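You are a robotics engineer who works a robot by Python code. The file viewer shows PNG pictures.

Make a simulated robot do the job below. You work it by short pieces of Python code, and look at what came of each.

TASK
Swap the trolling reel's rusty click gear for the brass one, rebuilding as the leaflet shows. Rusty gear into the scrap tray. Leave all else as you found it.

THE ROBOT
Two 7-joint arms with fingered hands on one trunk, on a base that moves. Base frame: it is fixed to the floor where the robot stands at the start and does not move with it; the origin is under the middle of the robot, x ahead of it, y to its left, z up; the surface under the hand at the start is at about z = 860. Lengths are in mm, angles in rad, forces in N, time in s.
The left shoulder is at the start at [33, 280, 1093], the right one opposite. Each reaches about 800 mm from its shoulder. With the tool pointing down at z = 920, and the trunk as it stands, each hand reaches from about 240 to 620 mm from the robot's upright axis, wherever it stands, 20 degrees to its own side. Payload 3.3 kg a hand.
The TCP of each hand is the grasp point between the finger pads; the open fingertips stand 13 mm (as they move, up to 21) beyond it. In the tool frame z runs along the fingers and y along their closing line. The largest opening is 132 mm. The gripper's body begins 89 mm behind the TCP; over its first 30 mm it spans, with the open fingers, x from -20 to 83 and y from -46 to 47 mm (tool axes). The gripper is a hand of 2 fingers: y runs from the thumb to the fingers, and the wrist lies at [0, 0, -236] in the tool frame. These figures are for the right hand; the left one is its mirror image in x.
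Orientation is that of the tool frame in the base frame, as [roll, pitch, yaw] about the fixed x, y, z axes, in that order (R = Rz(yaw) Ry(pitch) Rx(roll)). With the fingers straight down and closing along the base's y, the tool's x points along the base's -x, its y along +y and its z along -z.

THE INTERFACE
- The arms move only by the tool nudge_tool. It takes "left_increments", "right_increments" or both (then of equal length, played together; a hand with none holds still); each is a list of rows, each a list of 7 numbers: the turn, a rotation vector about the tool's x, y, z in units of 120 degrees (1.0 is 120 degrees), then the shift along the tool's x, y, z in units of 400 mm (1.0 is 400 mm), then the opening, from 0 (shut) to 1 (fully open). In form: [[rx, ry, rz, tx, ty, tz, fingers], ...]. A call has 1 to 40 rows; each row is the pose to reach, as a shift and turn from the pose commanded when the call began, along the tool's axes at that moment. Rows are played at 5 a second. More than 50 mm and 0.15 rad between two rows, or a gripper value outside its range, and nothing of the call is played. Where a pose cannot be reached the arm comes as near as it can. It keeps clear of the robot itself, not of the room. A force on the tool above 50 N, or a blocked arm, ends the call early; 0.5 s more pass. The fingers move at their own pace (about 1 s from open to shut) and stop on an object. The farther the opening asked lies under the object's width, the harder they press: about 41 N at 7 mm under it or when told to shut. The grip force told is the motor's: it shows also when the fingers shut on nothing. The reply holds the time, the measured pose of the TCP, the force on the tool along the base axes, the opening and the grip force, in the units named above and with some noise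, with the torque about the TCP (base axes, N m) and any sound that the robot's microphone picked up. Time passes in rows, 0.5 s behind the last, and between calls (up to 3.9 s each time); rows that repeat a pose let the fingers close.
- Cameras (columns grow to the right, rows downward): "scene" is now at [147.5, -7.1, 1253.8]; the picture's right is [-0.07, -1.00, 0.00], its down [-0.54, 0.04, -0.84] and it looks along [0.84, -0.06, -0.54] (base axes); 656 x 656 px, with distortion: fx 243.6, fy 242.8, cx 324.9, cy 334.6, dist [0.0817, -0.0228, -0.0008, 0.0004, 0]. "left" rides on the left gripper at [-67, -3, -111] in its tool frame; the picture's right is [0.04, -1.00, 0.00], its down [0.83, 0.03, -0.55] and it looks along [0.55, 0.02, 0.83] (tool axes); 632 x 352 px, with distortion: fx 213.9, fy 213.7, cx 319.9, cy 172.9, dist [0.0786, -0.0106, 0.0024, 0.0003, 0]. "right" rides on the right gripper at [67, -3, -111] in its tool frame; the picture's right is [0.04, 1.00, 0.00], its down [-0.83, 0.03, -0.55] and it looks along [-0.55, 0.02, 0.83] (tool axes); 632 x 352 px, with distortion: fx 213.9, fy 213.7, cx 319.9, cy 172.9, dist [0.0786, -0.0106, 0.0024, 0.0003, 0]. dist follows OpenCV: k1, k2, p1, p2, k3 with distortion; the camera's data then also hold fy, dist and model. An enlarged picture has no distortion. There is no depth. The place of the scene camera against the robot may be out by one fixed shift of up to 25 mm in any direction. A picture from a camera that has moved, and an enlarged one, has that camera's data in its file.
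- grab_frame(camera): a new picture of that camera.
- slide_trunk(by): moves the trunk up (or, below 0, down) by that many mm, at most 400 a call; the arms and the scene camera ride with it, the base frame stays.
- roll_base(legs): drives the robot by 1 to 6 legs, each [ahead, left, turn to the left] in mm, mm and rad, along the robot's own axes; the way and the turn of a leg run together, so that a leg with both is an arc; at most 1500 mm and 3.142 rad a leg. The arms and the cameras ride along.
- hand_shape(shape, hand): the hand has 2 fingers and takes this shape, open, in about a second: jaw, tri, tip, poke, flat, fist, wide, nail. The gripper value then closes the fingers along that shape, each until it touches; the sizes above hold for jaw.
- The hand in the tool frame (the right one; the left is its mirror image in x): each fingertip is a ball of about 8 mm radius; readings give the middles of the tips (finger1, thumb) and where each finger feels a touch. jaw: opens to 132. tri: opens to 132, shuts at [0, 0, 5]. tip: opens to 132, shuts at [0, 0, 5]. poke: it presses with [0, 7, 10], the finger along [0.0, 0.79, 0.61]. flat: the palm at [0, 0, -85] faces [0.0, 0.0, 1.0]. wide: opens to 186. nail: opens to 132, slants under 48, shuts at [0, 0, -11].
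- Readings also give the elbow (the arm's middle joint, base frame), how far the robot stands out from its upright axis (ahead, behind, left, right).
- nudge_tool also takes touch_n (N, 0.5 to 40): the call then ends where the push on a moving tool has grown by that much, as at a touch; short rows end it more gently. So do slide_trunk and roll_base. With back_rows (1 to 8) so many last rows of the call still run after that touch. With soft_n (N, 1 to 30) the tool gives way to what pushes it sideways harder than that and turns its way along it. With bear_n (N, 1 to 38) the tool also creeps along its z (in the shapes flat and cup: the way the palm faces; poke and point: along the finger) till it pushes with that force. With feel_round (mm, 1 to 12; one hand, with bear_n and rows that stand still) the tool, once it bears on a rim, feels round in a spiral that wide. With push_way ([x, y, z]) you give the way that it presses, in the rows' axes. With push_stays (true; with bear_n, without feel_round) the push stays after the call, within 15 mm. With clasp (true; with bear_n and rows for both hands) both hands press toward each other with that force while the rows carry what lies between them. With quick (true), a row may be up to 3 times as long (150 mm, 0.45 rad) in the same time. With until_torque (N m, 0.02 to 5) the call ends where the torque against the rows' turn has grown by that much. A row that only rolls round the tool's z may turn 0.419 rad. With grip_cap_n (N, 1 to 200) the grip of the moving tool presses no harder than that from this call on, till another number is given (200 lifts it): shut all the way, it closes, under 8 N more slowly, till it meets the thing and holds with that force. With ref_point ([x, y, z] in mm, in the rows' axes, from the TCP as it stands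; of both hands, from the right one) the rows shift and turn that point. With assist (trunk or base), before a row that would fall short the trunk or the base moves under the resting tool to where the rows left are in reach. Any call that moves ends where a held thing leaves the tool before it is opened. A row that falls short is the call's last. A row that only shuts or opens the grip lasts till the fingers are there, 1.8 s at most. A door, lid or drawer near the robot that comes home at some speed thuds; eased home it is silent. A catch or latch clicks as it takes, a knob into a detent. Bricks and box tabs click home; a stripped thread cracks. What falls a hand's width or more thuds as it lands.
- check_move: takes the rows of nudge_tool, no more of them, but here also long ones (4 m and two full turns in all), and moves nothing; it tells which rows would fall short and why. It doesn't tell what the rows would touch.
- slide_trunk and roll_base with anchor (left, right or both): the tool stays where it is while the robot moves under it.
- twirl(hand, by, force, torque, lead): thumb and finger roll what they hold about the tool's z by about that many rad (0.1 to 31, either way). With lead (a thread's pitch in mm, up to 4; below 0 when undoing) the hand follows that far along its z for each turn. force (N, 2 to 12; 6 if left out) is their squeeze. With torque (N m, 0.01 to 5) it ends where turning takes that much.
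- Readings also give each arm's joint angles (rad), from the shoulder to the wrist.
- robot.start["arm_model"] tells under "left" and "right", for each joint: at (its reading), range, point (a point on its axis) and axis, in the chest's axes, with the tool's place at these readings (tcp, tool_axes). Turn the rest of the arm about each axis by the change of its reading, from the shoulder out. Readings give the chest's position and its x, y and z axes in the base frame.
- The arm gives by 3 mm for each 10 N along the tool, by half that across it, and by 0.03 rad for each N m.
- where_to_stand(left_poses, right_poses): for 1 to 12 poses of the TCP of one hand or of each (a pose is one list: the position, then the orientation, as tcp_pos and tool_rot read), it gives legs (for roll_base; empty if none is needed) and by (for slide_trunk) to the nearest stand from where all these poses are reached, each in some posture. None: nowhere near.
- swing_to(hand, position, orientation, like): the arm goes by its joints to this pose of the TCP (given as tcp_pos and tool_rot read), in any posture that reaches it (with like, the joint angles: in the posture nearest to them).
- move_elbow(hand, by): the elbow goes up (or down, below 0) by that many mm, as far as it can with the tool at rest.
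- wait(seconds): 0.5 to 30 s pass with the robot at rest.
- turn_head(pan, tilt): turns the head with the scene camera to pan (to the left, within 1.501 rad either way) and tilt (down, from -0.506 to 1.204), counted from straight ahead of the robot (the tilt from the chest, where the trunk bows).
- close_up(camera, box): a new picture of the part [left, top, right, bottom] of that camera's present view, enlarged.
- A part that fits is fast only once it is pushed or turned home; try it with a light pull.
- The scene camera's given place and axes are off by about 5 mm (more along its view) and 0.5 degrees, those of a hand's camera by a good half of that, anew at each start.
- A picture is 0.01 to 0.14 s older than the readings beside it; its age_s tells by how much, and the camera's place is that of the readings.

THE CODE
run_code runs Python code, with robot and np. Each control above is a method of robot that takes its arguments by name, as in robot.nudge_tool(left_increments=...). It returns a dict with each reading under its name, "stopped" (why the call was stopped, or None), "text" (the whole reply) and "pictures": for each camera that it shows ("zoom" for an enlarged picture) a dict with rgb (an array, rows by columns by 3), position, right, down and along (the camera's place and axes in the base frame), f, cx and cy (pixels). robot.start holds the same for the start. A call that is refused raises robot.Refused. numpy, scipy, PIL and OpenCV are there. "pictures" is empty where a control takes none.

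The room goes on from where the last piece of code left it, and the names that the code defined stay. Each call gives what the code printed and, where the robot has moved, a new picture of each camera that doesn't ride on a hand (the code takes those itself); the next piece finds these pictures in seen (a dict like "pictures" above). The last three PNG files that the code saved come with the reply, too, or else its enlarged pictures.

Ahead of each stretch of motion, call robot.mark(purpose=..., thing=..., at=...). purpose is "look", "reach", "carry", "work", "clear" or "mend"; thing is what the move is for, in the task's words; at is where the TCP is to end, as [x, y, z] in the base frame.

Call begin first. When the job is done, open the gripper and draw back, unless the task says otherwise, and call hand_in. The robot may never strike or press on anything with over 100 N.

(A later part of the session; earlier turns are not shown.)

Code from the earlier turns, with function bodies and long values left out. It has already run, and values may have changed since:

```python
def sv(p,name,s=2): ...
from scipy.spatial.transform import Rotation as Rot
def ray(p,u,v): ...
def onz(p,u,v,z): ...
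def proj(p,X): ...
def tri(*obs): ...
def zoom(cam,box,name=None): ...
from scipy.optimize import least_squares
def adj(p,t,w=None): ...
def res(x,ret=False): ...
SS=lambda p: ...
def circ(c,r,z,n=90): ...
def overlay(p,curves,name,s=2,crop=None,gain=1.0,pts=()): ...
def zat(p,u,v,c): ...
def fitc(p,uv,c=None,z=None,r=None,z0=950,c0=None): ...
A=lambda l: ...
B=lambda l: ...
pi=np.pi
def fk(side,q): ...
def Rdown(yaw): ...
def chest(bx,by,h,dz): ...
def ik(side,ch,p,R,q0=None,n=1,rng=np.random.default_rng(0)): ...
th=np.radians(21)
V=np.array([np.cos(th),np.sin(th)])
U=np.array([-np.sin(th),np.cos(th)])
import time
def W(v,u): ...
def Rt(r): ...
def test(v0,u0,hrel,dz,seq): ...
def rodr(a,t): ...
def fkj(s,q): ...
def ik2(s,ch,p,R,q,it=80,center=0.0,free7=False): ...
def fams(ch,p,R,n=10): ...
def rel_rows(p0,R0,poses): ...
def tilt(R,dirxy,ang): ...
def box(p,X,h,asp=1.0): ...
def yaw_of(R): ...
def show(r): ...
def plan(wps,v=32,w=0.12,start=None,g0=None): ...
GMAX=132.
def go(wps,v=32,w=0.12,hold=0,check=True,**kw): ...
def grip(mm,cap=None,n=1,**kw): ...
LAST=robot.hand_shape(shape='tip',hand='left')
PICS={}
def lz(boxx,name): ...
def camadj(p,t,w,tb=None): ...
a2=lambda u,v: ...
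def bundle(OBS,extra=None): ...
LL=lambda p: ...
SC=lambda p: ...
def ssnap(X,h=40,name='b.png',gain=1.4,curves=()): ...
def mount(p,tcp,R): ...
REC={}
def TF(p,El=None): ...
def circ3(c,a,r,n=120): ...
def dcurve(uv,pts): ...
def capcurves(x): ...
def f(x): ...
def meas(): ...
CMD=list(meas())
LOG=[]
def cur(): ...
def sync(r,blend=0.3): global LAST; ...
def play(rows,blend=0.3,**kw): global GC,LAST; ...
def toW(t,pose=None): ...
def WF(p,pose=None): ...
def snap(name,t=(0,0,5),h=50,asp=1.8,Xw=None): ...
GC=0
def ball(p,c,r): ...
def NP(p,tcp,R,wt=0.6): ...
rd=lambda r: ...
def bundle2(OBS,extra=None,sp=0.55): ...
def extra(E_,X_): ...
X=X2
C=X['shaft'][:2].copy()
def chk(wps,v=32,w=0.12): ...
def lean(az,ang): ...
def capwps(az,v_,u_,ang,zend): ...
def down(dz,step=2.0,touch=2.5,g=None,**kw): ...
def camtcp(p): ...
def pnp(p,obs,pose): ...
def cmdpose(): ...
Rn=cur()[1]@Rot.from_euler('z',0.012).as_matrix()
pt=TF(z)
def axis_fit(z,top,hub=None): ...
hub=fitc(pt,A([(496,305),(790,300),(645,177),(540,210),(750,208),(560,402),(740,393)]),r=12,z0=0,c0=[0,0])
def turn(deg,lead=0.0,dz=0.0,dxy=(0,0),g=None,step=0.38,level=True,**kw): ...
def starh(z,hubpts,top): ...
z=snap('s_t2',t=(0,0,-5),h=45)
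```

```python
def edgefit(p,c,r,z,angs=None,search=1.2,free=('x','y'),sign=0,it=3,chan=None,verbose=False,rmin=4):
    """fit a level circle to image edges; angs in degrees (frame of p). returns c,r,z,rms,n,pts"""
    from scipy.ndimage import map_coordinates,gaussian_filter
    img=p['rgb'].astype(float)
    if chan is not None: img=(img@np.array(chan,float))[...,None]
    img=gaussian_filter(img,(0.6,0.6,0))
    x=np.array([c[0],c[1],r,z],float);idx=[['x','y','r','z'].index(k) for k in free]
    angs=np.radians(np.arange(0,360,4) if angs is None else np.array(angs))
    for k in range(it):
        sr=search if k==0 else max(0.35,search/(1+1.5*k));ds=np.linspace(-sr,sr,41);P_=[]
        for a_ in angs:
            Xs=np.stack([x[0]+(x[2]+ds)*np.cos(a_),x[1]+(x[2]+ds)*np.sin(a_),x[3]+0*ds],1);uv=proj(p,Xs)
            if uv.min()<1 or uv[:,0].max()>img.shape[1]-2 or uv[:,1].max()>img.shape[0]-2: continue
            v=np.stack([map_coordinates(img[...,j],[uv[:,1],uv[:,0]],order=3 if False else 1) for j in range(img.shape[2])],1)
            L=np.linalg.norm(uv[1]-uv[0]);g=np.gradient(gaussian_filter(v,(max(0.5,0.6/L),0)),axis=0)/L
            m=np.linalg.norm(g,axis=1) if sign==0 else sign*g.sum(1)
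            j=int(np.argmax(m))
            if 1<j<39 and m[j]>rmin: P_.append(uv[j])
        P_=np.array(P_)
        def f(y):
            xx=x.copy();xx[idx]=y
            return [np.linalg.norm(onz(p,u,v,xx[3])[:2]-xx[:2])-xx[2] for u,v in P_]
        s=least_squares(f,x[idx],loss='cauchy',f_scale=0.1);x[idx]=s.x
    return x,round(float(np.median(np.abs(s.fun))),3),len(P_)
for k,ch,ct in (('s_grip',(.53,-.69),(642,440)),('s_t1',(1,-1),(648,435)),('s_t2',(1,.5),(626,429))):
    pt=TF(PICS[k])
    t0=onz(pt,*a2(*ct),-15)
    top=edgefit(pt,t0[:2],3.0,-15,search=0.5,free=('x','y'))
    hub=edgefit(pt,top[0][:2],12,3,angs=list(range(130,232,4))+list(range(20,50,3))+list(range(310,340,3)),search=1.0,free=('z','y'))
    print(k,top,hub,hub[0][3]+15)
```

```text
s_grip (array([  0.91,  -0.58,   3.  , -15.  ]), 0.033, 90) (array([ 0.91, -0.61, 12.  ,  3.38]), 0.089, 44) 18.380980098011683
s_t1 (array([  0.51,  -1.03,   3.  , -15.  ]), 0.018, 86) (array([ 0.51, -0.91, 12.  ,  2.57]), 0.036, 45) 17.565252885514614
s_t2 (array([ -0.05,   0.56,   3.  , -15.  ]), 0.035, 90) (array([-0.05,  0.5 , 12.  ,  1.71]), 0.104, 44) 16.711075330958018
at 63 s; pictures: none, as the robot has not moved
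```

```python
def ramp(a,step=0.41):
    n=max(2,int(np.ceil(abs(a)/step+1.1)));sp=np.ones(n)
    if n>=4: sp[0]=.5;sp[-1]=.45
    return np.cumsum(sp)/sp.sum()
def stroke(deg,zgrip,lead,pull,open_mm,xy=None,back=None,pre_open=True,**kw):
    """open, wind back, regrip at zgrip, then turn by deg"""
    p,R=cur();a=np.radians(deg);b=-a if back is None else np.radians(back)
    q=np.array([*(p[:2] if xy is None else xy),zgrip]);Rz=lambda t:Rot.from_euler('z',t).as_matrix()
    g=open_mm/GMAX;poses=[(p,R,g)] if pre_open else []
    for f_ in ramp(b): poses.append((p+(q-p)*f_,Rz(b*f_)@R,g))
    poses+=[(q,Rz(b)@R,g),(q,Rz(b)@R,0)]
    for i,f_ in enumerate(ramp(a)): poses.append((q+[0,0,lead*deg/360*f_+pull*min(1,(i+1)/4)],Rz(b+a*f_)@R,0))
    return play(rel_rows(p,R,poses),blend=0,**kw)
def star_meas(name,guess):
    z=snap(name,t=(0,0,-3),h=45);pt=TF(z)
    zt=cur()[0][2]-1-986.7
    # hub rim gives the axis; its size gives the depth
    hub=edgefit(pt,(0.3,-0.3),12,guess,angs=list(range(130,232,4))+list(range(16,50,3))+list(range(310,346,3)),search=1.8,free=('x','y','z'),it=4)
    top=edgefit(pt,hub[0][:2],3.0,zt,search=1.0,free=('y','z'),it=4)
    print('hub',hub,'top',top,'hub below top',round(hub[0][3]-top[0][3],2))
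    overlay(pt,[circ(hub[0][:2],12,hub[0][3]),circ(top[0][:2],3,top[0][3])],'a.png',gain=1.4)
    return hub[0],top[0]
AX=cur()[0][:2]+[0.8,-0.4]
r=stroke(300,970.4,1.4,1.2,60,xy=AX,grip_cap_n=8)
h_,t_=star_meas('s_t3',0.5)
zz=ssnap([*C,965],25,'b.png',gain=1.6)
```

```text
clock 72.7 | tcp_pos [576.9, 64.9, 972.1] | tool_rot [-3.14, -0.002, 1.425] | wrist_force [2.0, -0.3, -0.7] | moment [-0.01, -0.02, -0.04] | gripper_width 25.7 | finger_force 8.0 | fingertips [[-0.2, 19.0, 3.9], [-0.5, -19.6, 3.6]] | joint angles [-1.108, 2.25, 0.539, 1.803, -0.871, 0.129, 2.562] | STOP None
   >> left_touch: [[-0.5, 15.9, 3.9], [0.2, -16.1, 3.1]] / left joints allow a turn about the tool's z of: [5.76, -0.349]
   meas-cmd [ 0.96 -0.89 -0.67] [2.21 1.28 0.59]
hub (array([-0.85, -0.81, 12.  , -2.52]), 0.063, 42) top (array([ -0.85,  -0.48,   3.  , -16.3 ]), 0.068, 90) hub below top 13.79
at 73 s; pictures: scene, a.png, b.png
```

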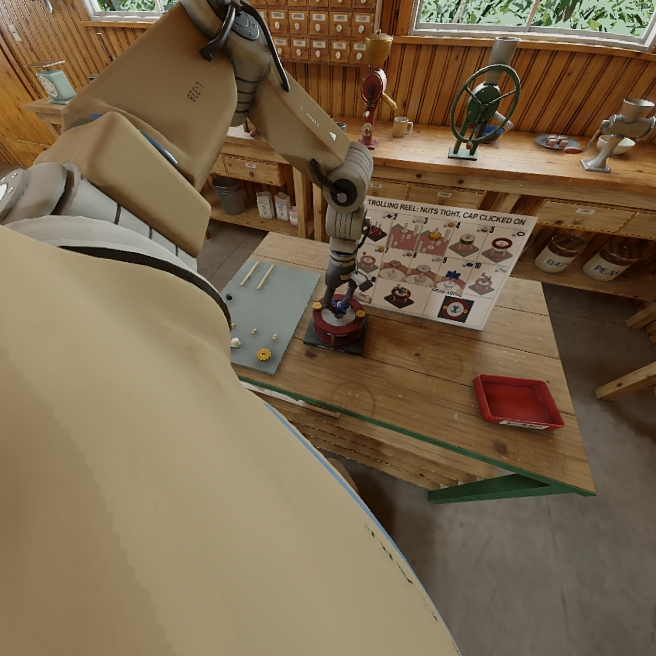

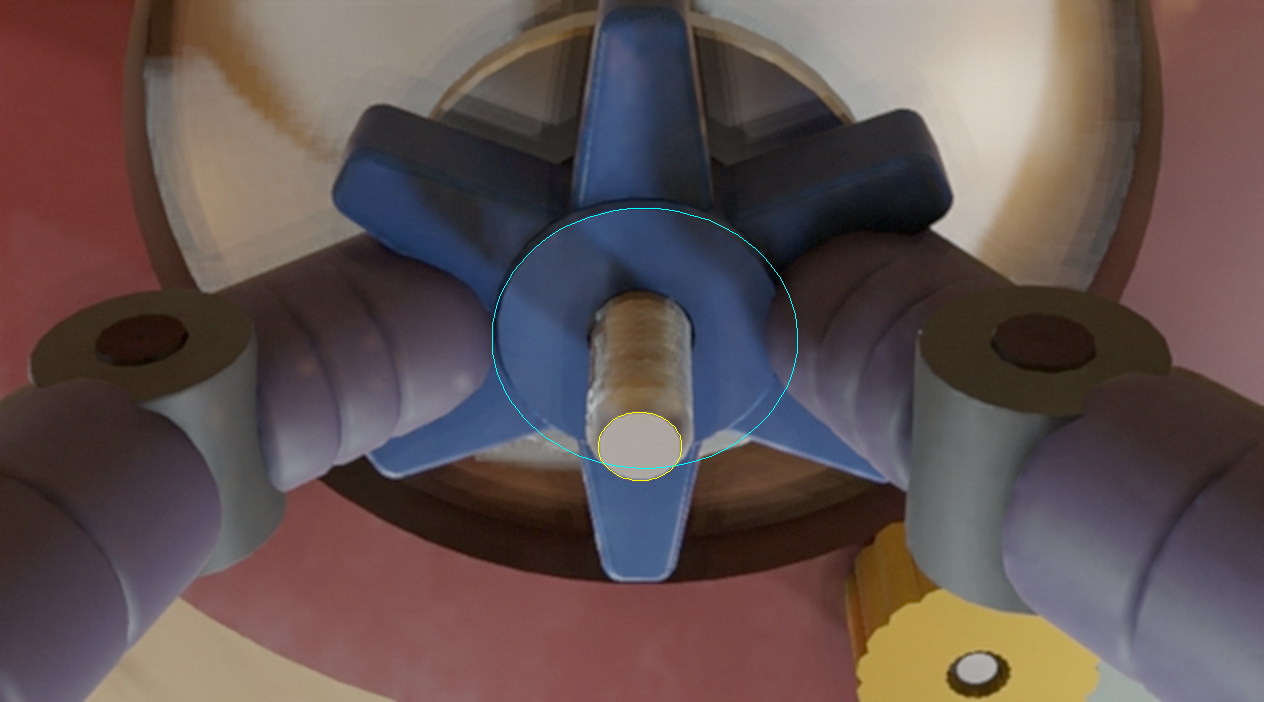

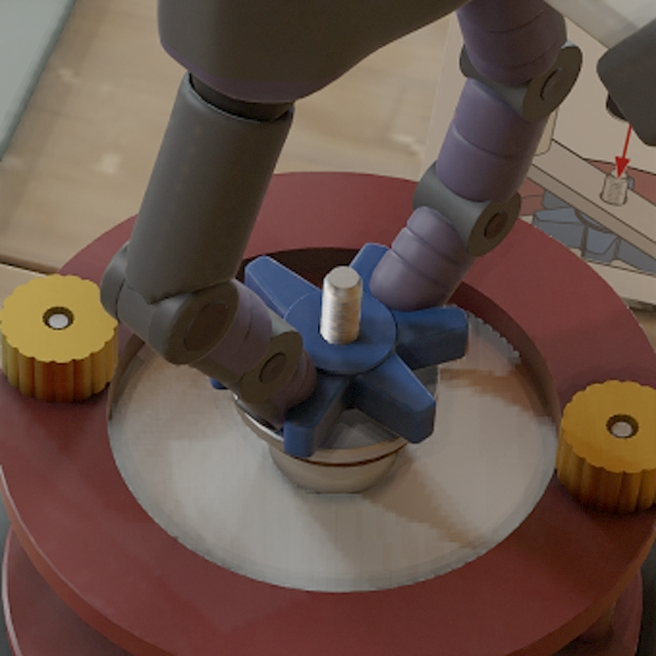

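```python
from scipy.ndimage import map_coordinates,gaussian_filter
def star_meas(z,zt):
    """zt: tool z of the shaft's top. returns axis xy (tool), depth of the far arm's top below the shaft top"""
    pt=TF(z);img=z['rgb'].astype(float)
    best=None
    for x0 in(-1.5,0,1.5):
        for y0 in(-1.2,0,1.2):
            try: t=edgefit(pt,(x0,y0),3.0,zt,search=1.0,free=('x','y'),angs=np.arange(0,360,10))
            except Exception: continue
            if t[2]>25 and(best is None or t[1]<best[1]): best=t
    c=best[0][:2]
    br=gaussian_filter(img[...,2]-img[...,0],0.7)
    out=[]
    for sx,rng_ in((1,(zt-3,zt+24)),):
        zs=np.linspace(*rng_,271)
        v=np.mean([map_coordinates(br,proj(pt,np.stack([c[0]+sx*26.9+0*zs,c[1]+dy+0*zs,zs],1))[:,::-1].T,order=1) for dy in(-.8,0,.8)],0)
        out.append(zs[np.argmax(np.gradient(gaussian_filter(v,3)))]-zt)
    return c,round(out[0],2),best[1]
for k,zt in(('s_grip',-16.9),('s_t1',-16),('s_t2',-15.5),('s_t3',-14.6)): print(k,star_meas(PICS[k],zt))
zg_=970.4+1.1
for i in range(3):
    r=stroke(300,zg_,1.25,1.8,60,xy=AX)
    z=snap('s_t%d'%(4+i),t=(0,0,-3),h=45);m=star_meas(z,cur()[0][2]-0.8-986.7);print(m)
    zg_+=1.05
    if r['stopped']: break
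overlay(TF(z),[],'a.png',gain=1.4)
```

```text
s_grip (array([-0.49, -0.61]), np.float64(19.0), 0.033)
s_t1 (array([-0.2 , -1.05]), np.float64(18.6), 0.019)
s_t2 (array([-0.4 ,  0.53]), np.float64(17.9), 0.037)
s_t3 (array([ 0.35, -0.42]), np.float64(16.8), 0.014)
  clock 81.6 | tcp_pos [575.8, 65.7, 973.1] | tool_rot [3.14, -0.005, 1.43] | wrist_force [0.0, 2.5, -4.1] | moment [-0.02, 0.02, -0.03] | gripper_width 28.1 | finger_force 8.2 | fingertips [[-0.1, 20.9, 5.0], [0.2, -18.9, 4.4]] | joint angles [-1.107, 2.246, 0.546, 1.813, -0.878, 0.12, 2.571] | STOP None
   >> left_touch: [[0.5, 17.0, 4.6], [-1.2, -16.2, 4.6]] / left joints allow a turn about the tool's z of: [5.76, -0.349]
   meas-cmd [-0.14 -0.09 -1.24] [ 4.72 -2.29  5.59]
(array([0.75, 1.32]), np.float64(16.0), 0.017)
  clock 91.6 | tcp_pos [576.5, 66.0, 973.7] | tool_rot [-3.141, -0.004, 1.427] | wrist_force [-0.6, 0.2, 0.3] | moment [0.06, 0.02, -0.01] | gripper_width 28.0 | finger_force 8.1 | fingertips [[-0.3, 21.1, 5.3], [0.3, -22.0, 3.4]] | joint angles [-1.096, 2.267, 0.506, 1.805, -0.843, 0.136, 2.576] | STOP None
   >> left_touch: [[-0.2, 17.1, 5.0], [0.2, -17.7, 4.4]] / left joints allow a turn about the tool's z of: [5.76, -0.349]
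   meas-cmd [ 0.56  0.21 -1.69] [4.04 0.01 2.59]
(array([ 0.38, -0.01]), np.float64(13.5), 0.02)
  clock 100.8 | tcp_pos [576.1, 66.6, 975.0] | tool_rot [-3.137, -0.001, 1.426] | wrist_force [-1.2, 1.3, -0.9] | moment [0.03, 0.02, -0.01] | gripper_width 21.1 | finger_force 4.2 | fingertips [[0.4, 18.2, 4.3], [0.3, -17.0, 4.3]] | joint angles [-1.103, 2.25, 0.541, 1.801, -0.874, 0.138, 2.562] | STOP None
   >> left_touch: [[-0.4, 15.8, 3.7], [0.0, -15.0, 3.2]] / left joints allow a turn about the tool's z of: [5.76, -0.349]
   meas-cmd [ 0.16  0.81 -1.44] [1.66 4.4  1.59]
(array([-0.07,  0.16]), np.float64(11.8), 0.03)
at 101 s; pictures: scene, a.png
```

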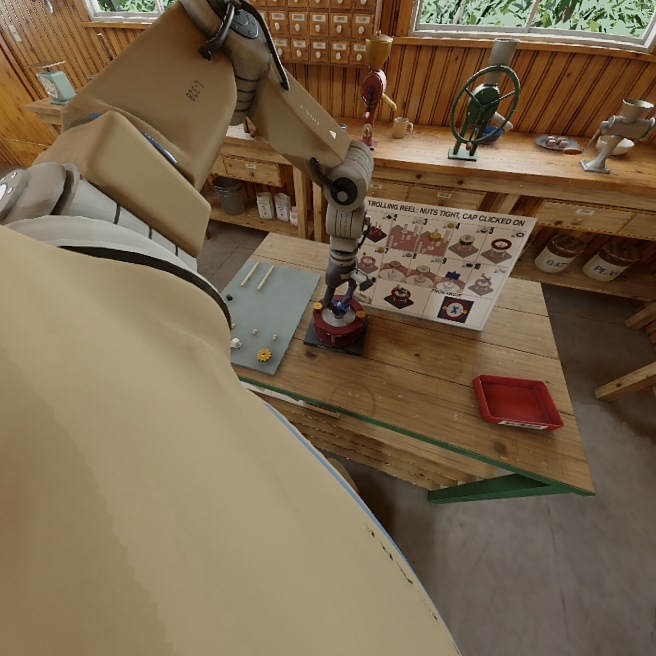

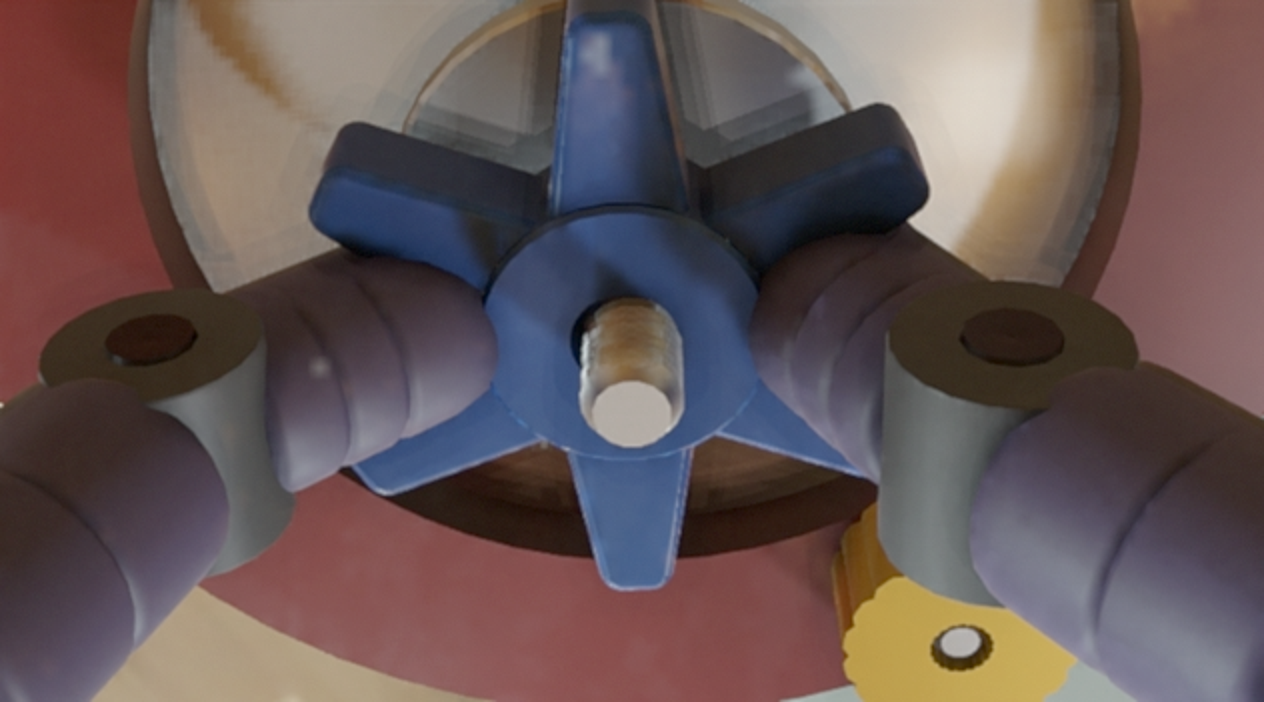

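```python
robot.mark(purpose='carry',thing='blue star nut',at=[*map(float,W(540,130)),880])
REC['star']=cur()
r=down(-30,step=4,touch=6,blend=0)
z=snap('s_up',t=(0,0,3),h=45);overlay(TF(z),[],'a.png',gain=1.4)
zz=ssnap([*C,975],25,'b.png',gain=1.6);PICS['washer_scene']=zz
```

```text
clock 102.8 | tcp_pos [576.2, 66.1, 1004.2] | tool_rot [-3.139, 0.002, 1.422] | wrist_force [-0.3, -0.1, -0.5] | moment [0.01, 0.01, 0.04] | gripper_width 20.9 | finger_force 4.0 | fingertips [[0.1, 19.4, 4.9], [-0.1, -16.5, 4.8]] | joint angles [-1.0, 2.232, 0.536, 1.848, -0.941, 0.176, 2.567] | STOP None
   >> left_touch: [[0.2, 16.1, 5.7], [-0.1, -13.5, 4.9]] / left joints allow a turn about the tool's z of: [5.76, -0.349]
   meas-cmd [ 0.26  0.31 -2.24] [-1.6   2.86 -2.41]
at 103 s; pictures: scene, a.png, b.png
```

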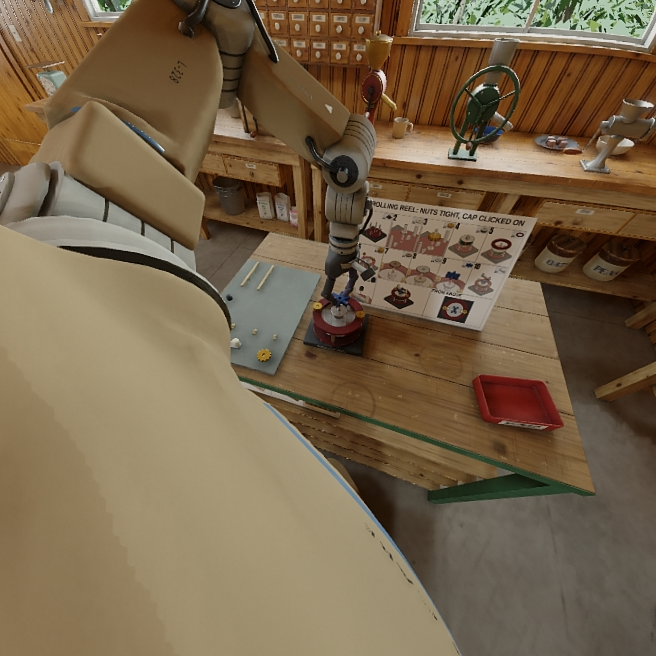

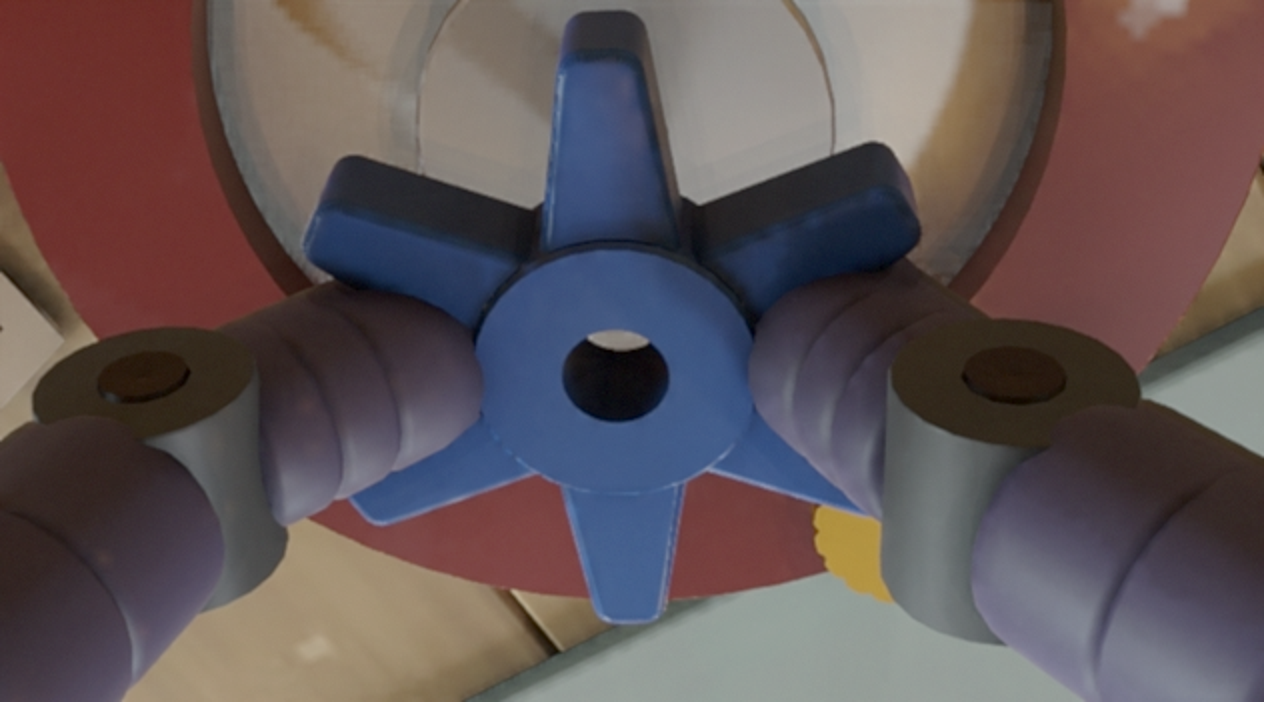

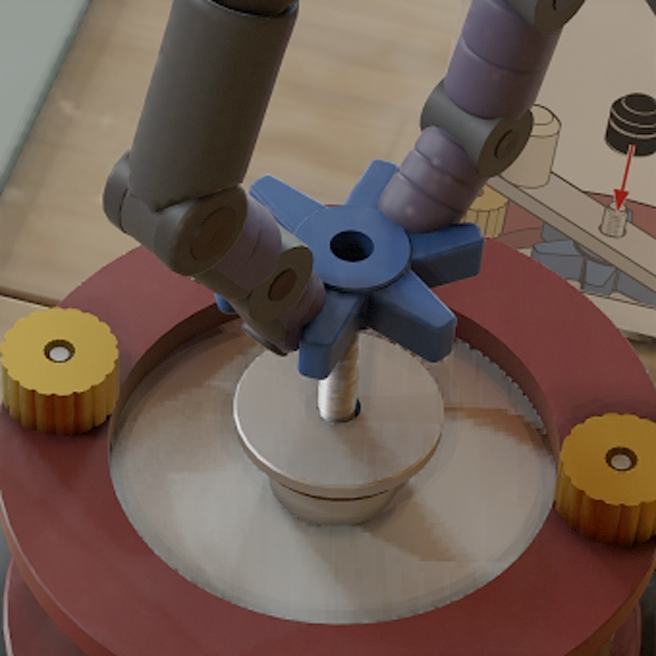

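```python
ST={1:X['stud1'][:2],2:X['stud2'][:2],3:np.array([384.2,313.4]),4:np.array([359.7,373.4])}
pt=TF(PICS['s_up'])
print('hole',fitc(pt,A([(563,376),(669,375),(616,330),(616,421)]),z=0.0),'hub',fitc(pt,A([(476,355),(753,350),(614,248),(620,492),(530,466),(710,465)]),r=12,z0=0,c0=[0,0]))
CMD[0][2]-=1.5
RM=Rdown(th)
p,R=cur()
robot.mark(purpose='carry',thing='blue star nut',at=[*map(float,ST[4]),888])
go([([*W(545,-30),1006],Rdown(np.radians(62)),0,50),([*(ST[4]+26*V-6*U),918],RM,0)],v=28,blend=0.3)
z=snap('s_stud',t=(-12,0,15),h=55);overlay(WF(z),[circ(ST[4],3.3,879.5)],'a.png',gain=1.3)
print('cam-derived',camtcp(z)[0],'tracked',cur()[0])
```

```text
hole (array([-0.01,  1.51]), 0.0, 4.27, 0.02) hub (array([3.85, 1.78]), 6.2, 12.0, 0.14)
  clock 106.3 | tcp_pos [385.8, 378.4, 918.8] | tool_rot [-3.141, -0.005, 0.371] | wrist_force [-0.7, 0.1, 0.0] | moment [-0.01, 0.02, -0.01] | gripper_width 23.3 | finger_force 3.9 | fingertips [[0.1, 19.4, 4.9], [0.2, -16.6, 3.1]] | joint angles [0.007, 1.89, -1.36, 1.637, -0.204, 0.248, 0.714] | STOP None
   >> left_touch: [[0.0, 17.0, 2.9], [0.2, -13.3, 4.5]] / left joints allow a turn about the tool's z of: [4.189, -2.443]
   meas-cmd [-0.32  1.28  0.8 ] [ 2.36 -4.45  4.48]
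cam-derived [387.53 376.95 919.03] tracked [386.03 377.5  918.24]
at 106 s; pictures: scene, a.png
```

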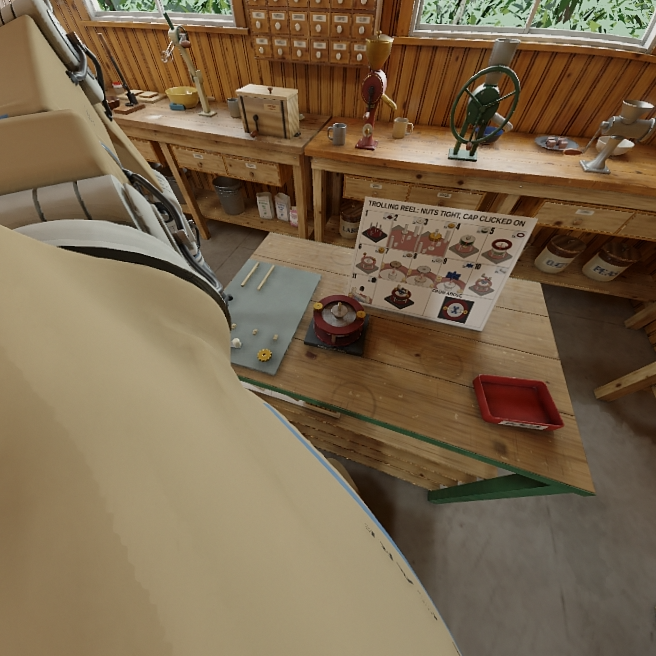

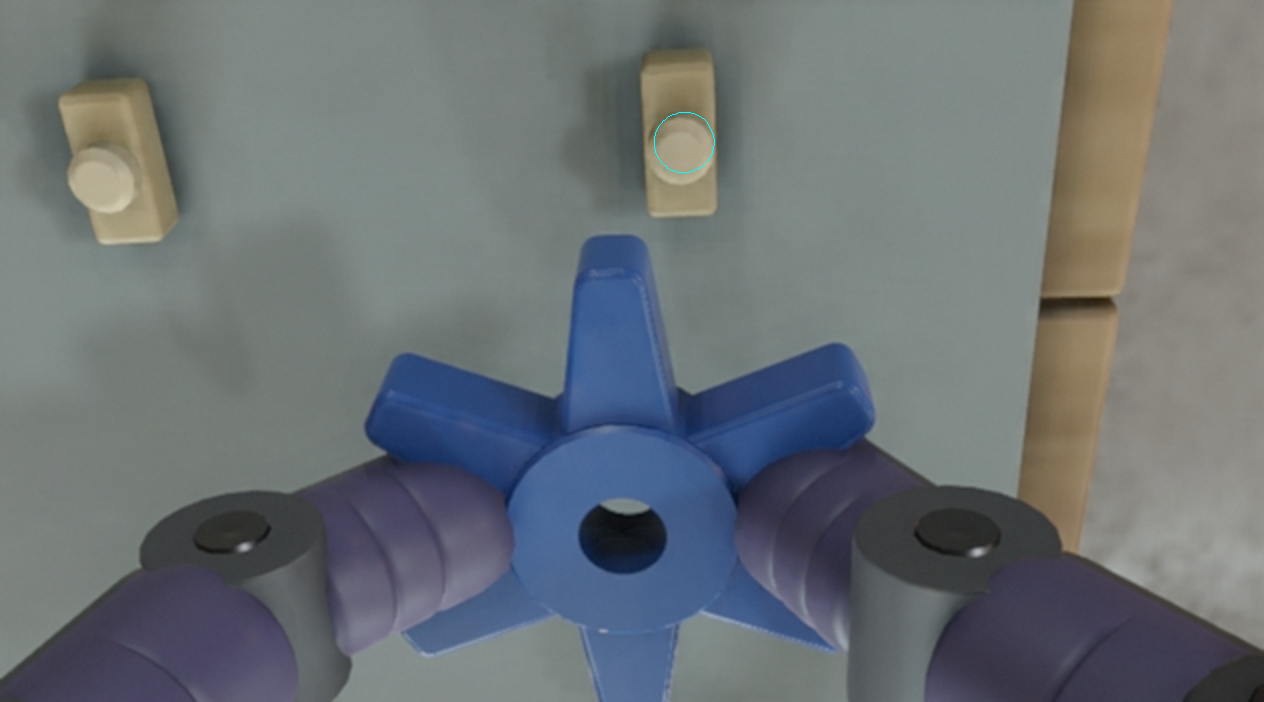

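```python
pt=TF(z)
hole=onz(pt,*a2(623,536),0.0);sd=onz(pt,*a2(682,154),39.1);print(hole,sd,toW(sd),onz(WF(z),*a2(99,181),879.5))
ST[4]=toW(sd)[:2];ST[3]=onz(WF(z),*a2(99,181),879.5)[:2]
d=sd-hole
go([(toW([d[0],d[1],14]),None,0,6),(toW([d[0],d[1],22]),None,0)],v=[14,8],blend=0)
z=snap('s_stud2',t=(0,0,3),h=45);overlay(TF(z),[],'a.png',gain=1.3)
print('cam-derived',camtcp(z)[0],'tracked',cur()[0])
r=down(13,step=1.5,touch=2)
z=snap('s_stud3',t=(0,0,3),h=45);overlay(TF(z),[],'b.png',gain=1.6)
```

```text
[0.63 1.73 0.  ] [-24.7   -5.41  39.1 ] [361.09 373.69 879.1 ] [384.91 312.75 879.5 ]
  clock 107.7 | tcp_pos [361.0, 376.3, 897.1] | tool_rot [-3.141, -0.006, 0.372] | wrist_force [0.3, -0.6, -0.9] | moment [0.0, 0.0, 0.01] | gripper_width 23.3 | finger_force 4.2 | fingertips [[0.1, 19.4, 4.9], [0.2, -16.6, 3.1]] | joint angles [0.002, 1.84, -1.459, 1.646, -0.103, 0.187, 0.71] | STOP None
   >> left_touch: [[-0.3, 16.6, 4.3], [0.1, -13.9, 3.7]] / left joints allow a turn about the tool's z of: [4.014, -2.443]
   meas-cmd [1.14 1.24 0.9 ] [ 2.01 -4.05  4.14]
cam-derived [361.34 374.34 896.24] tracked [359.86 375.06 896.2 ]
  clock 109.8 | tcp_pos [361.2, 374.4, 888.7] | tool_rot [-3.14, -0.006, 0.372] | wrist_force [-0.4, 1.1, 0.5] | moment [0.0, -0.01, 0.0] | gripper_width 22.0 | finger_force 4.2 | fingertips [[0.1, 18.6, 4.5], [-0.1, -18.4, 5.4]] | joint angles [0.002, 1.817, -1.459, 1.628, -0.103, 0.183, 0.709] | STOP stopped in row 8 (left hand): the force on the tool changed by as much as was asked; the commanded pose now lies on the row's line, as far along as the tool got
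   >> left_touch: [[-0.4, 15.8, 3.7], [0.7, -14.6, 4.7]] / left joints allow a turn about the tool's z of: [3.84, -2.443] / stopped in row 8 (left hand): the force on the tool changed by as much as was asked; the commanded pose now lies on the row's line, as far along as the tool got
   meas-cmd [ 1.34 -0.66  5.5 ] [ 2.94 -3.69  4.14]
at 110 s; pictures: scene, a.png, b.png
```

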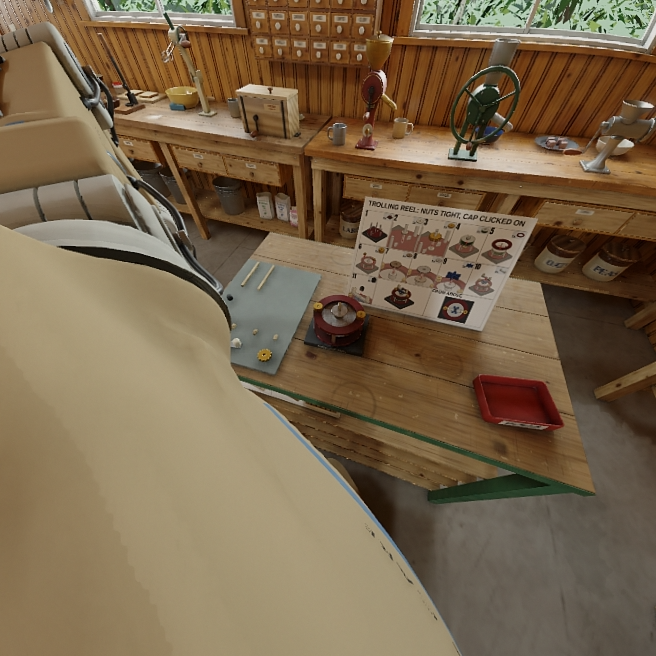

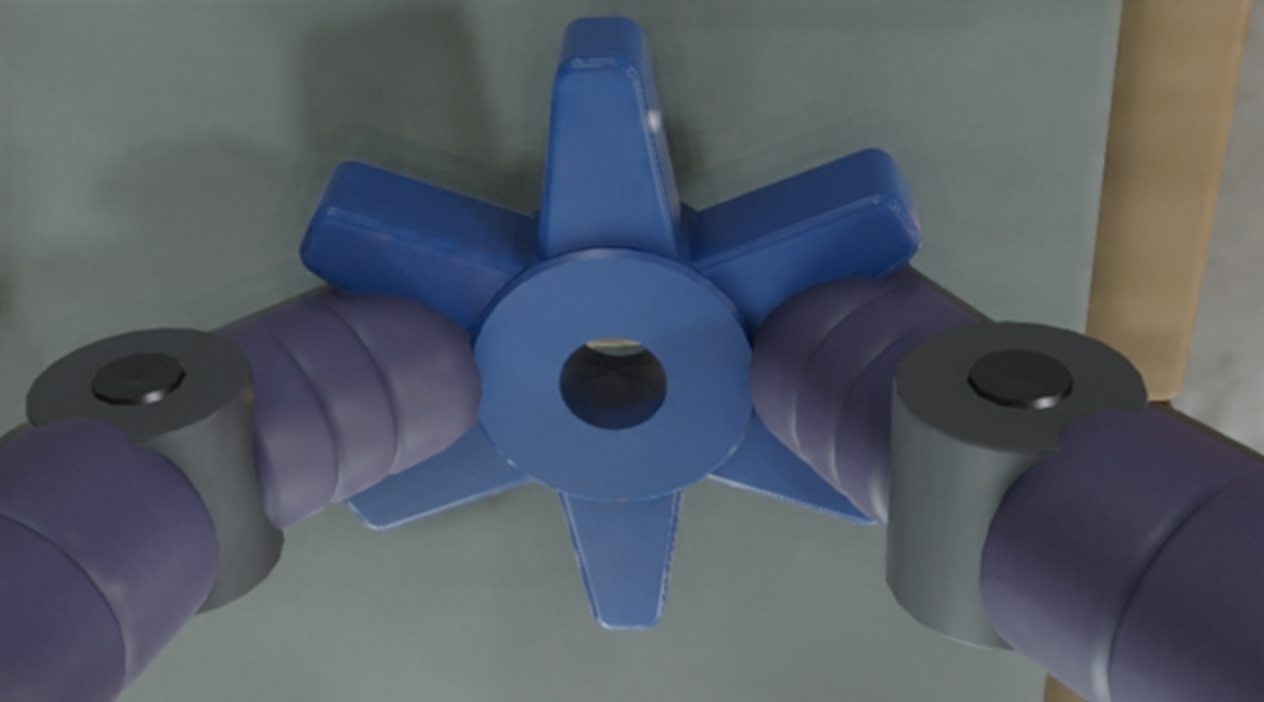

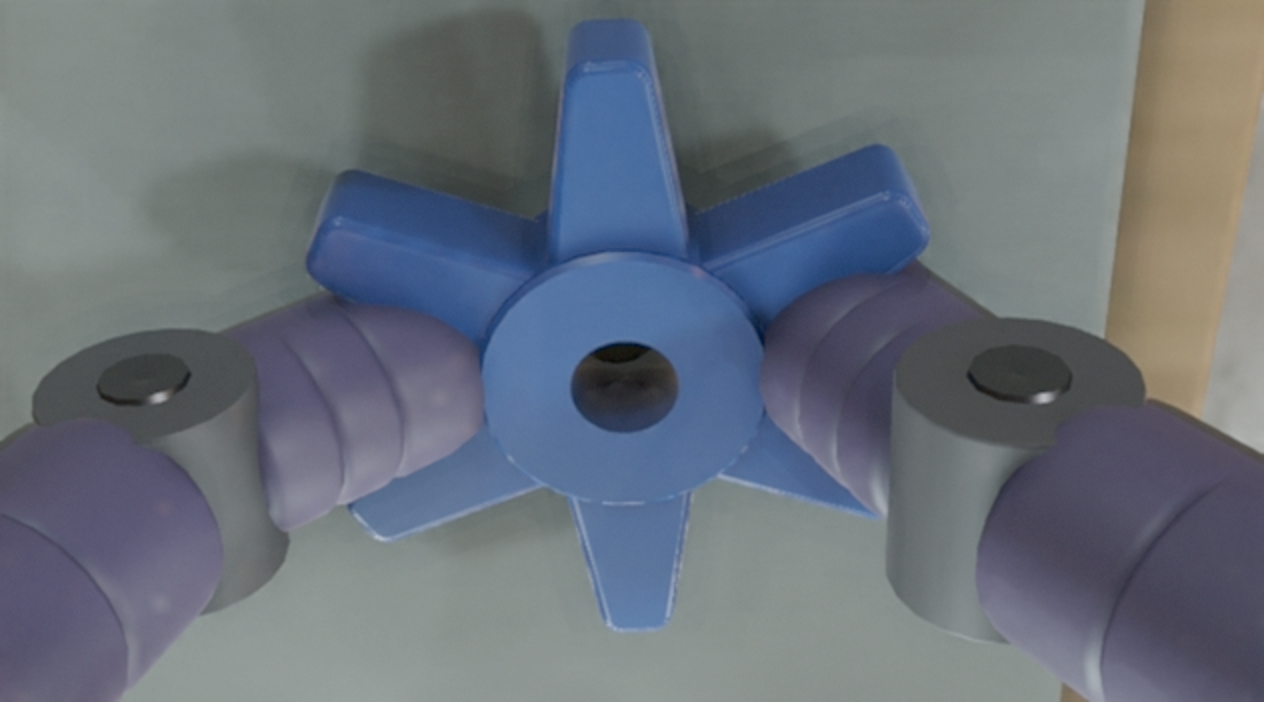

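```python
import re
def tipsat(t):
    txt=robot.check_move(left_increments=[[0,0,0,*map(float,np.array(t)/400),GC]])['text']
    return np.array(eval(re.search(r'base frame\): (\[\[.*\]\])',txt).group(1))).mean(0)
def resync(rot=True):
    if rot:
        ex=tipsat([900,0,0])-tipsat([-900,0,0]);ey=tipsat([0,900,0])-tipsat([0,-900,0])
        ex/=np.linalg.norm(ex);ey/=np.linalg.norm(ey)
        Rn=Rot.from_matrix(np.array([ex,ey,np.cross(ex,ey)]).T).as_matrix()
        dw=Rot.from_matrix(Rn@CMD[1].T).as_rotvec()*1000;CMD[1]=Rn
    else: dw=''
    pn=cmdpose();print('   resync',pn,'moved',pn-CMD[0],dw);CMD[0]=pn
robot.mark(purpose='clear',thing='blue star nut',at=[361,374,915])
grip(42,blend=0)
t0=time.time();resync();print(time.time()-t0,Rot.from_matrix(CMD[1]).as_euler('xyz').tolist())
REC['star_mat']=cur()
z=snap('s_rel',t=(0,0,3),h=45);overlay(TF(z),[],'a.png',gain=1.6)
ps=SC(PICS['washer_scene'])
print('steel top',fitc(ps,[(235,410),(260,460),(338,484),(420,457),(442,412),(425,368),(260,360)],z=956.3))
```

```text
clock 111.1 | tcp_pos [361.3, 374.2, 888.6] | tool_rot [-3.141, -0.006, 0.372] | wrist_force [-0.1, -0.7, 0.0] | moment [-0.03, -0.03, 0.01] | gripper_width 42.7 | finger_force 0.1 | fingertips [[-0.5, 28.9, 4.8], [0.1, -30.3, 5.0]] | joint angles [0.002, 1.817, -1.459, 1.628, -0.103, 0.183, 0.709] | STOP None
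   >> left_mean force: [-0.02, 0.21, 0.09] / left joints allow a turn about the tool's z of: [3.84, -2.443]
   meas-cmd [ 0.1 -0.2 -0.1] [-0.93 -0.36 -0.01]
   resync [360.42 374.58 888.23] moved [-0.78  0.18 -0.47] [-2.05  0.87 -4.3 ]
7.126075029373169 [3.141592209582633, -0.004446027889905002, 0.36771238409811846]
steel top (array([576.77,  66.12]), 956.3, 21.52, 0.43)
at 111 s; pictures: scene, a.png
```

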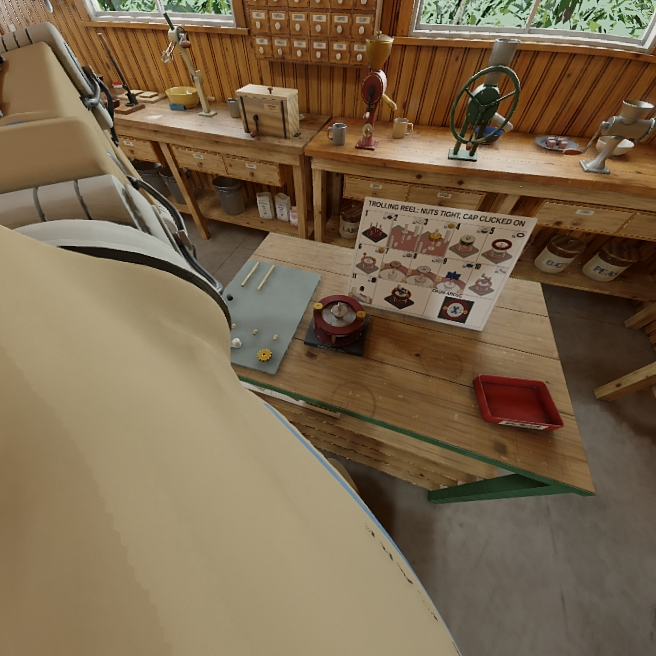

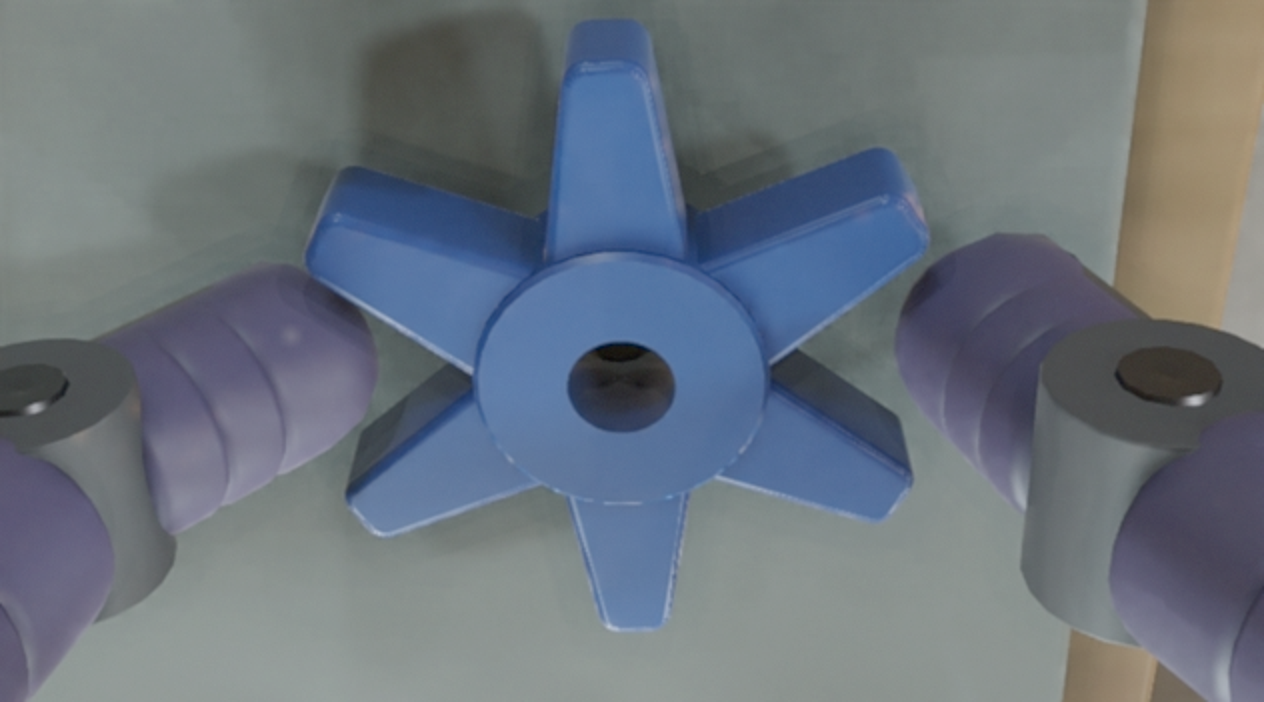

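```python
def play(rows,blend=0,**kw):
    global LAST,GC
    r=robot.nudge_tool(left_increments=rows,**kw);GC=rows[-1][6];LAST=r
    l=np.array(rows[-1]);CMD[0]=CMD[0]+CMD[1]@l[3:6]*400;CMD[1]=CMD[1]@Rot.from_rotvec(l[:3]*2*pi/3).as_matrix()
    show(r);LOG.append(r)
    if r['stopped'] is not None or any(k in kw for k in('bear_n','soft_n')):
        turned=np.abs(np.array(rows)[:,:3]).max()>1e-6
        resync(rot=turned or 'soft_n' in kw or 'measured one' in (r['stopped'] or ''))
    e,w=sync(r,0);print('   meas-cmd',e,w*1000)
    return r
def look(name,t=(0,0,3),h=45,Xw=None,file='a.png',gain=1.4,curves=(),tcurves=()):
    z=snap(name,t=t,h=h,Xw=Xw);p,R=cur()
    overlay(TF(z),[(c-p)@R for c in curves]+list(tcurves),file,gain=gain)
    z['act']=(camtcp(z)[0]+meas()[0])/2
    print('   cam-cmd',camtcp(z)[0]-p,'cmd',p);return z
RW=Rdown(np.radians(55))
p,R=cur()
robot.mark(purpose='reach',thing='steel washer',at=[*map(float,C),960])
go([(p+[0,0,24],None,44,10),([*W(540,-20),1010],Rdown(np.radians(45)),52,50),([*C,1014],RW,54,14),([*C,978],RW,54)],v=[12,32,30,10],grip_cap_n=5)
z=look('w1_hover',Xw=[*C,960],curves=[circ(C,21.5,956.3),circ(C,3,986.7)])
zz=ssnap([*C,960],25,'b.png',gain=1.6);PICS['w1_scene']=zz
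```

```text
clock 115.4 | tcp_pos [577.3, 64.8, 977.7] | tool_rot [-3.14, -0.003, 0.956] | wrist_force [-0.3, -0.2, -0.4] | moment [0.03, 0.0, 0.03] | gripper_width 53.2 | finger_force 0.0 | fingertips [[0.4, 33.9, 5.6], [0.7, -35.4, 5.2]] | joint angles [-1.07, 2.281, 0.466, 1.812, -0.815, 0.152, 2.115] | STOP None
   >> left joints allow a turn about the tool's z of: [5.236, -0.873]
   meas-cmd [ 1.46 -1.33 -0.3 ] [ 3.37 -0.42 -3.93]
   cam-cmd [ 0.53 -0.17 -1.66] cmd [575.84  66.13 978.  ]
at 115 s; pictures: scene, a.png, b.png
```

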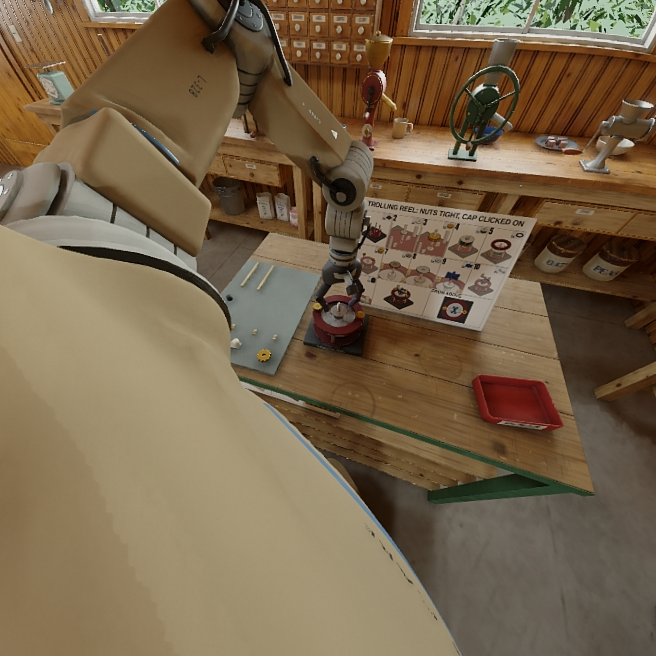

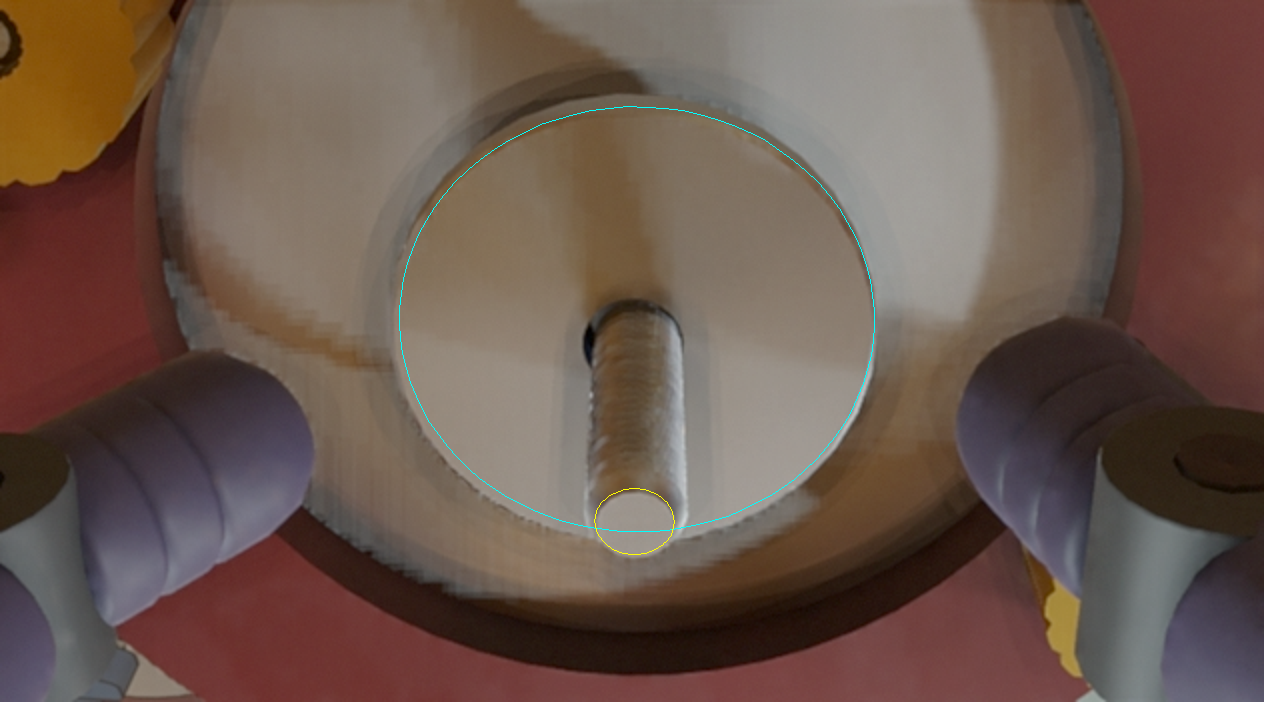

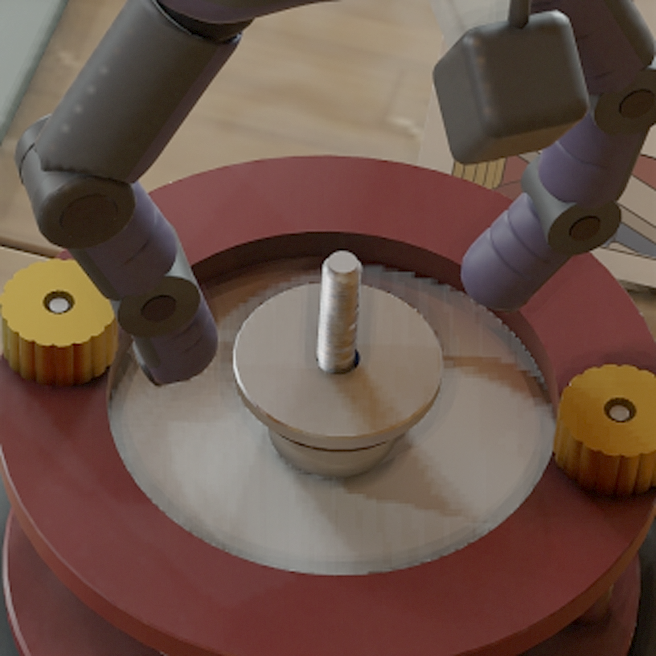

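```python
pt=TF(z)
print(fitc(pt,A([(394,335),(876,335),(415,425),(480,497),(790,497),(850,425),(430,215),(840,210)]),z=21.6))
print(fitc(pt,A([(394,335),(876,335),(415,425),(480,497),(790,497),(850,425),(430,215),(840,210)]),r=22,z0=21,c0=[0,0]))
print('hole',fitc(pt,A([(584,342),(590,322),(610,303),(635,298),(665,306),(682,335),(589,360)]),z=21.2))
go([(toW([0.1,0.7,17.4]),None,52)],v=7)
grip(0,cap=5)
z=look('w1_grip')
zz=ssnap([*C,960],25,'b.png',gain=1.6)
```

```text
(array([1.13, 0.23]), 21.6, 22.05, 0.17)
(array([0.97, 0.23]), 21.3, 22.0, 0.17)
hole (array([0.42, 0.25]), 21.2, 4.48, 0.06)
  clock 116.5 | tcp_pos [577.0, 66.5, 959.6] | tool_rot [-3.14, -0.001, 0.956] | wrist_force [0.2, 0.1, -0.5] | moment [-0.05, 0.03, -0.01] | gripper_width 53.2 | finger_force 0.1 | fingertips [[0.4, 33.9, 5.6], [0.7, -35.4, 5.2]] | joint angles [-1.131, 2.293, 0.469, 1.782, -0.775, 0.131, 2.112] | STOP None
   >> left joints allow a turn about the tool's z of: [5.236, -0.873]
   meas-cmd [ 0.53  0.69 -1.  ] [ 1.73  0.73 -3.93]
  clock 117.7 | tcp_pos [576.8, 66.8, 959.6] | tool_rot [-3.14, -0.003, 0.956] | wrist_force [-1.7, 1.1, 0.0] | moment [-0.01, -0.06, 0.01] | gripper_width 38.4 | finger_force 5.4 | fingertips [[-0.2, 27.2, 5.7], [-0.1, -25.7, 4.8]] | joint angles [-1.131, 2.293, 0.469, 1.782, -0.775, 0.131, 2.112] | STOP None
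   >> left_mean force: [-0.39, -0.02, 0.17] / left_touch: [[-0.8, 21.2, 4.5], [0.0, -20.8, 5.1]] / left joints allow a turn about the tool's z of: [5.236, -0.873]
   meas-cmd [ 0.33  0.99 -1.  ] [ 3.37 -0.42 -3.93]
   cam-cmd [-0.26  0.29 -2.14] cmd [576.47  65.81 960.6 ]
at 118 s; pictures: scene, a.png, b.png
```

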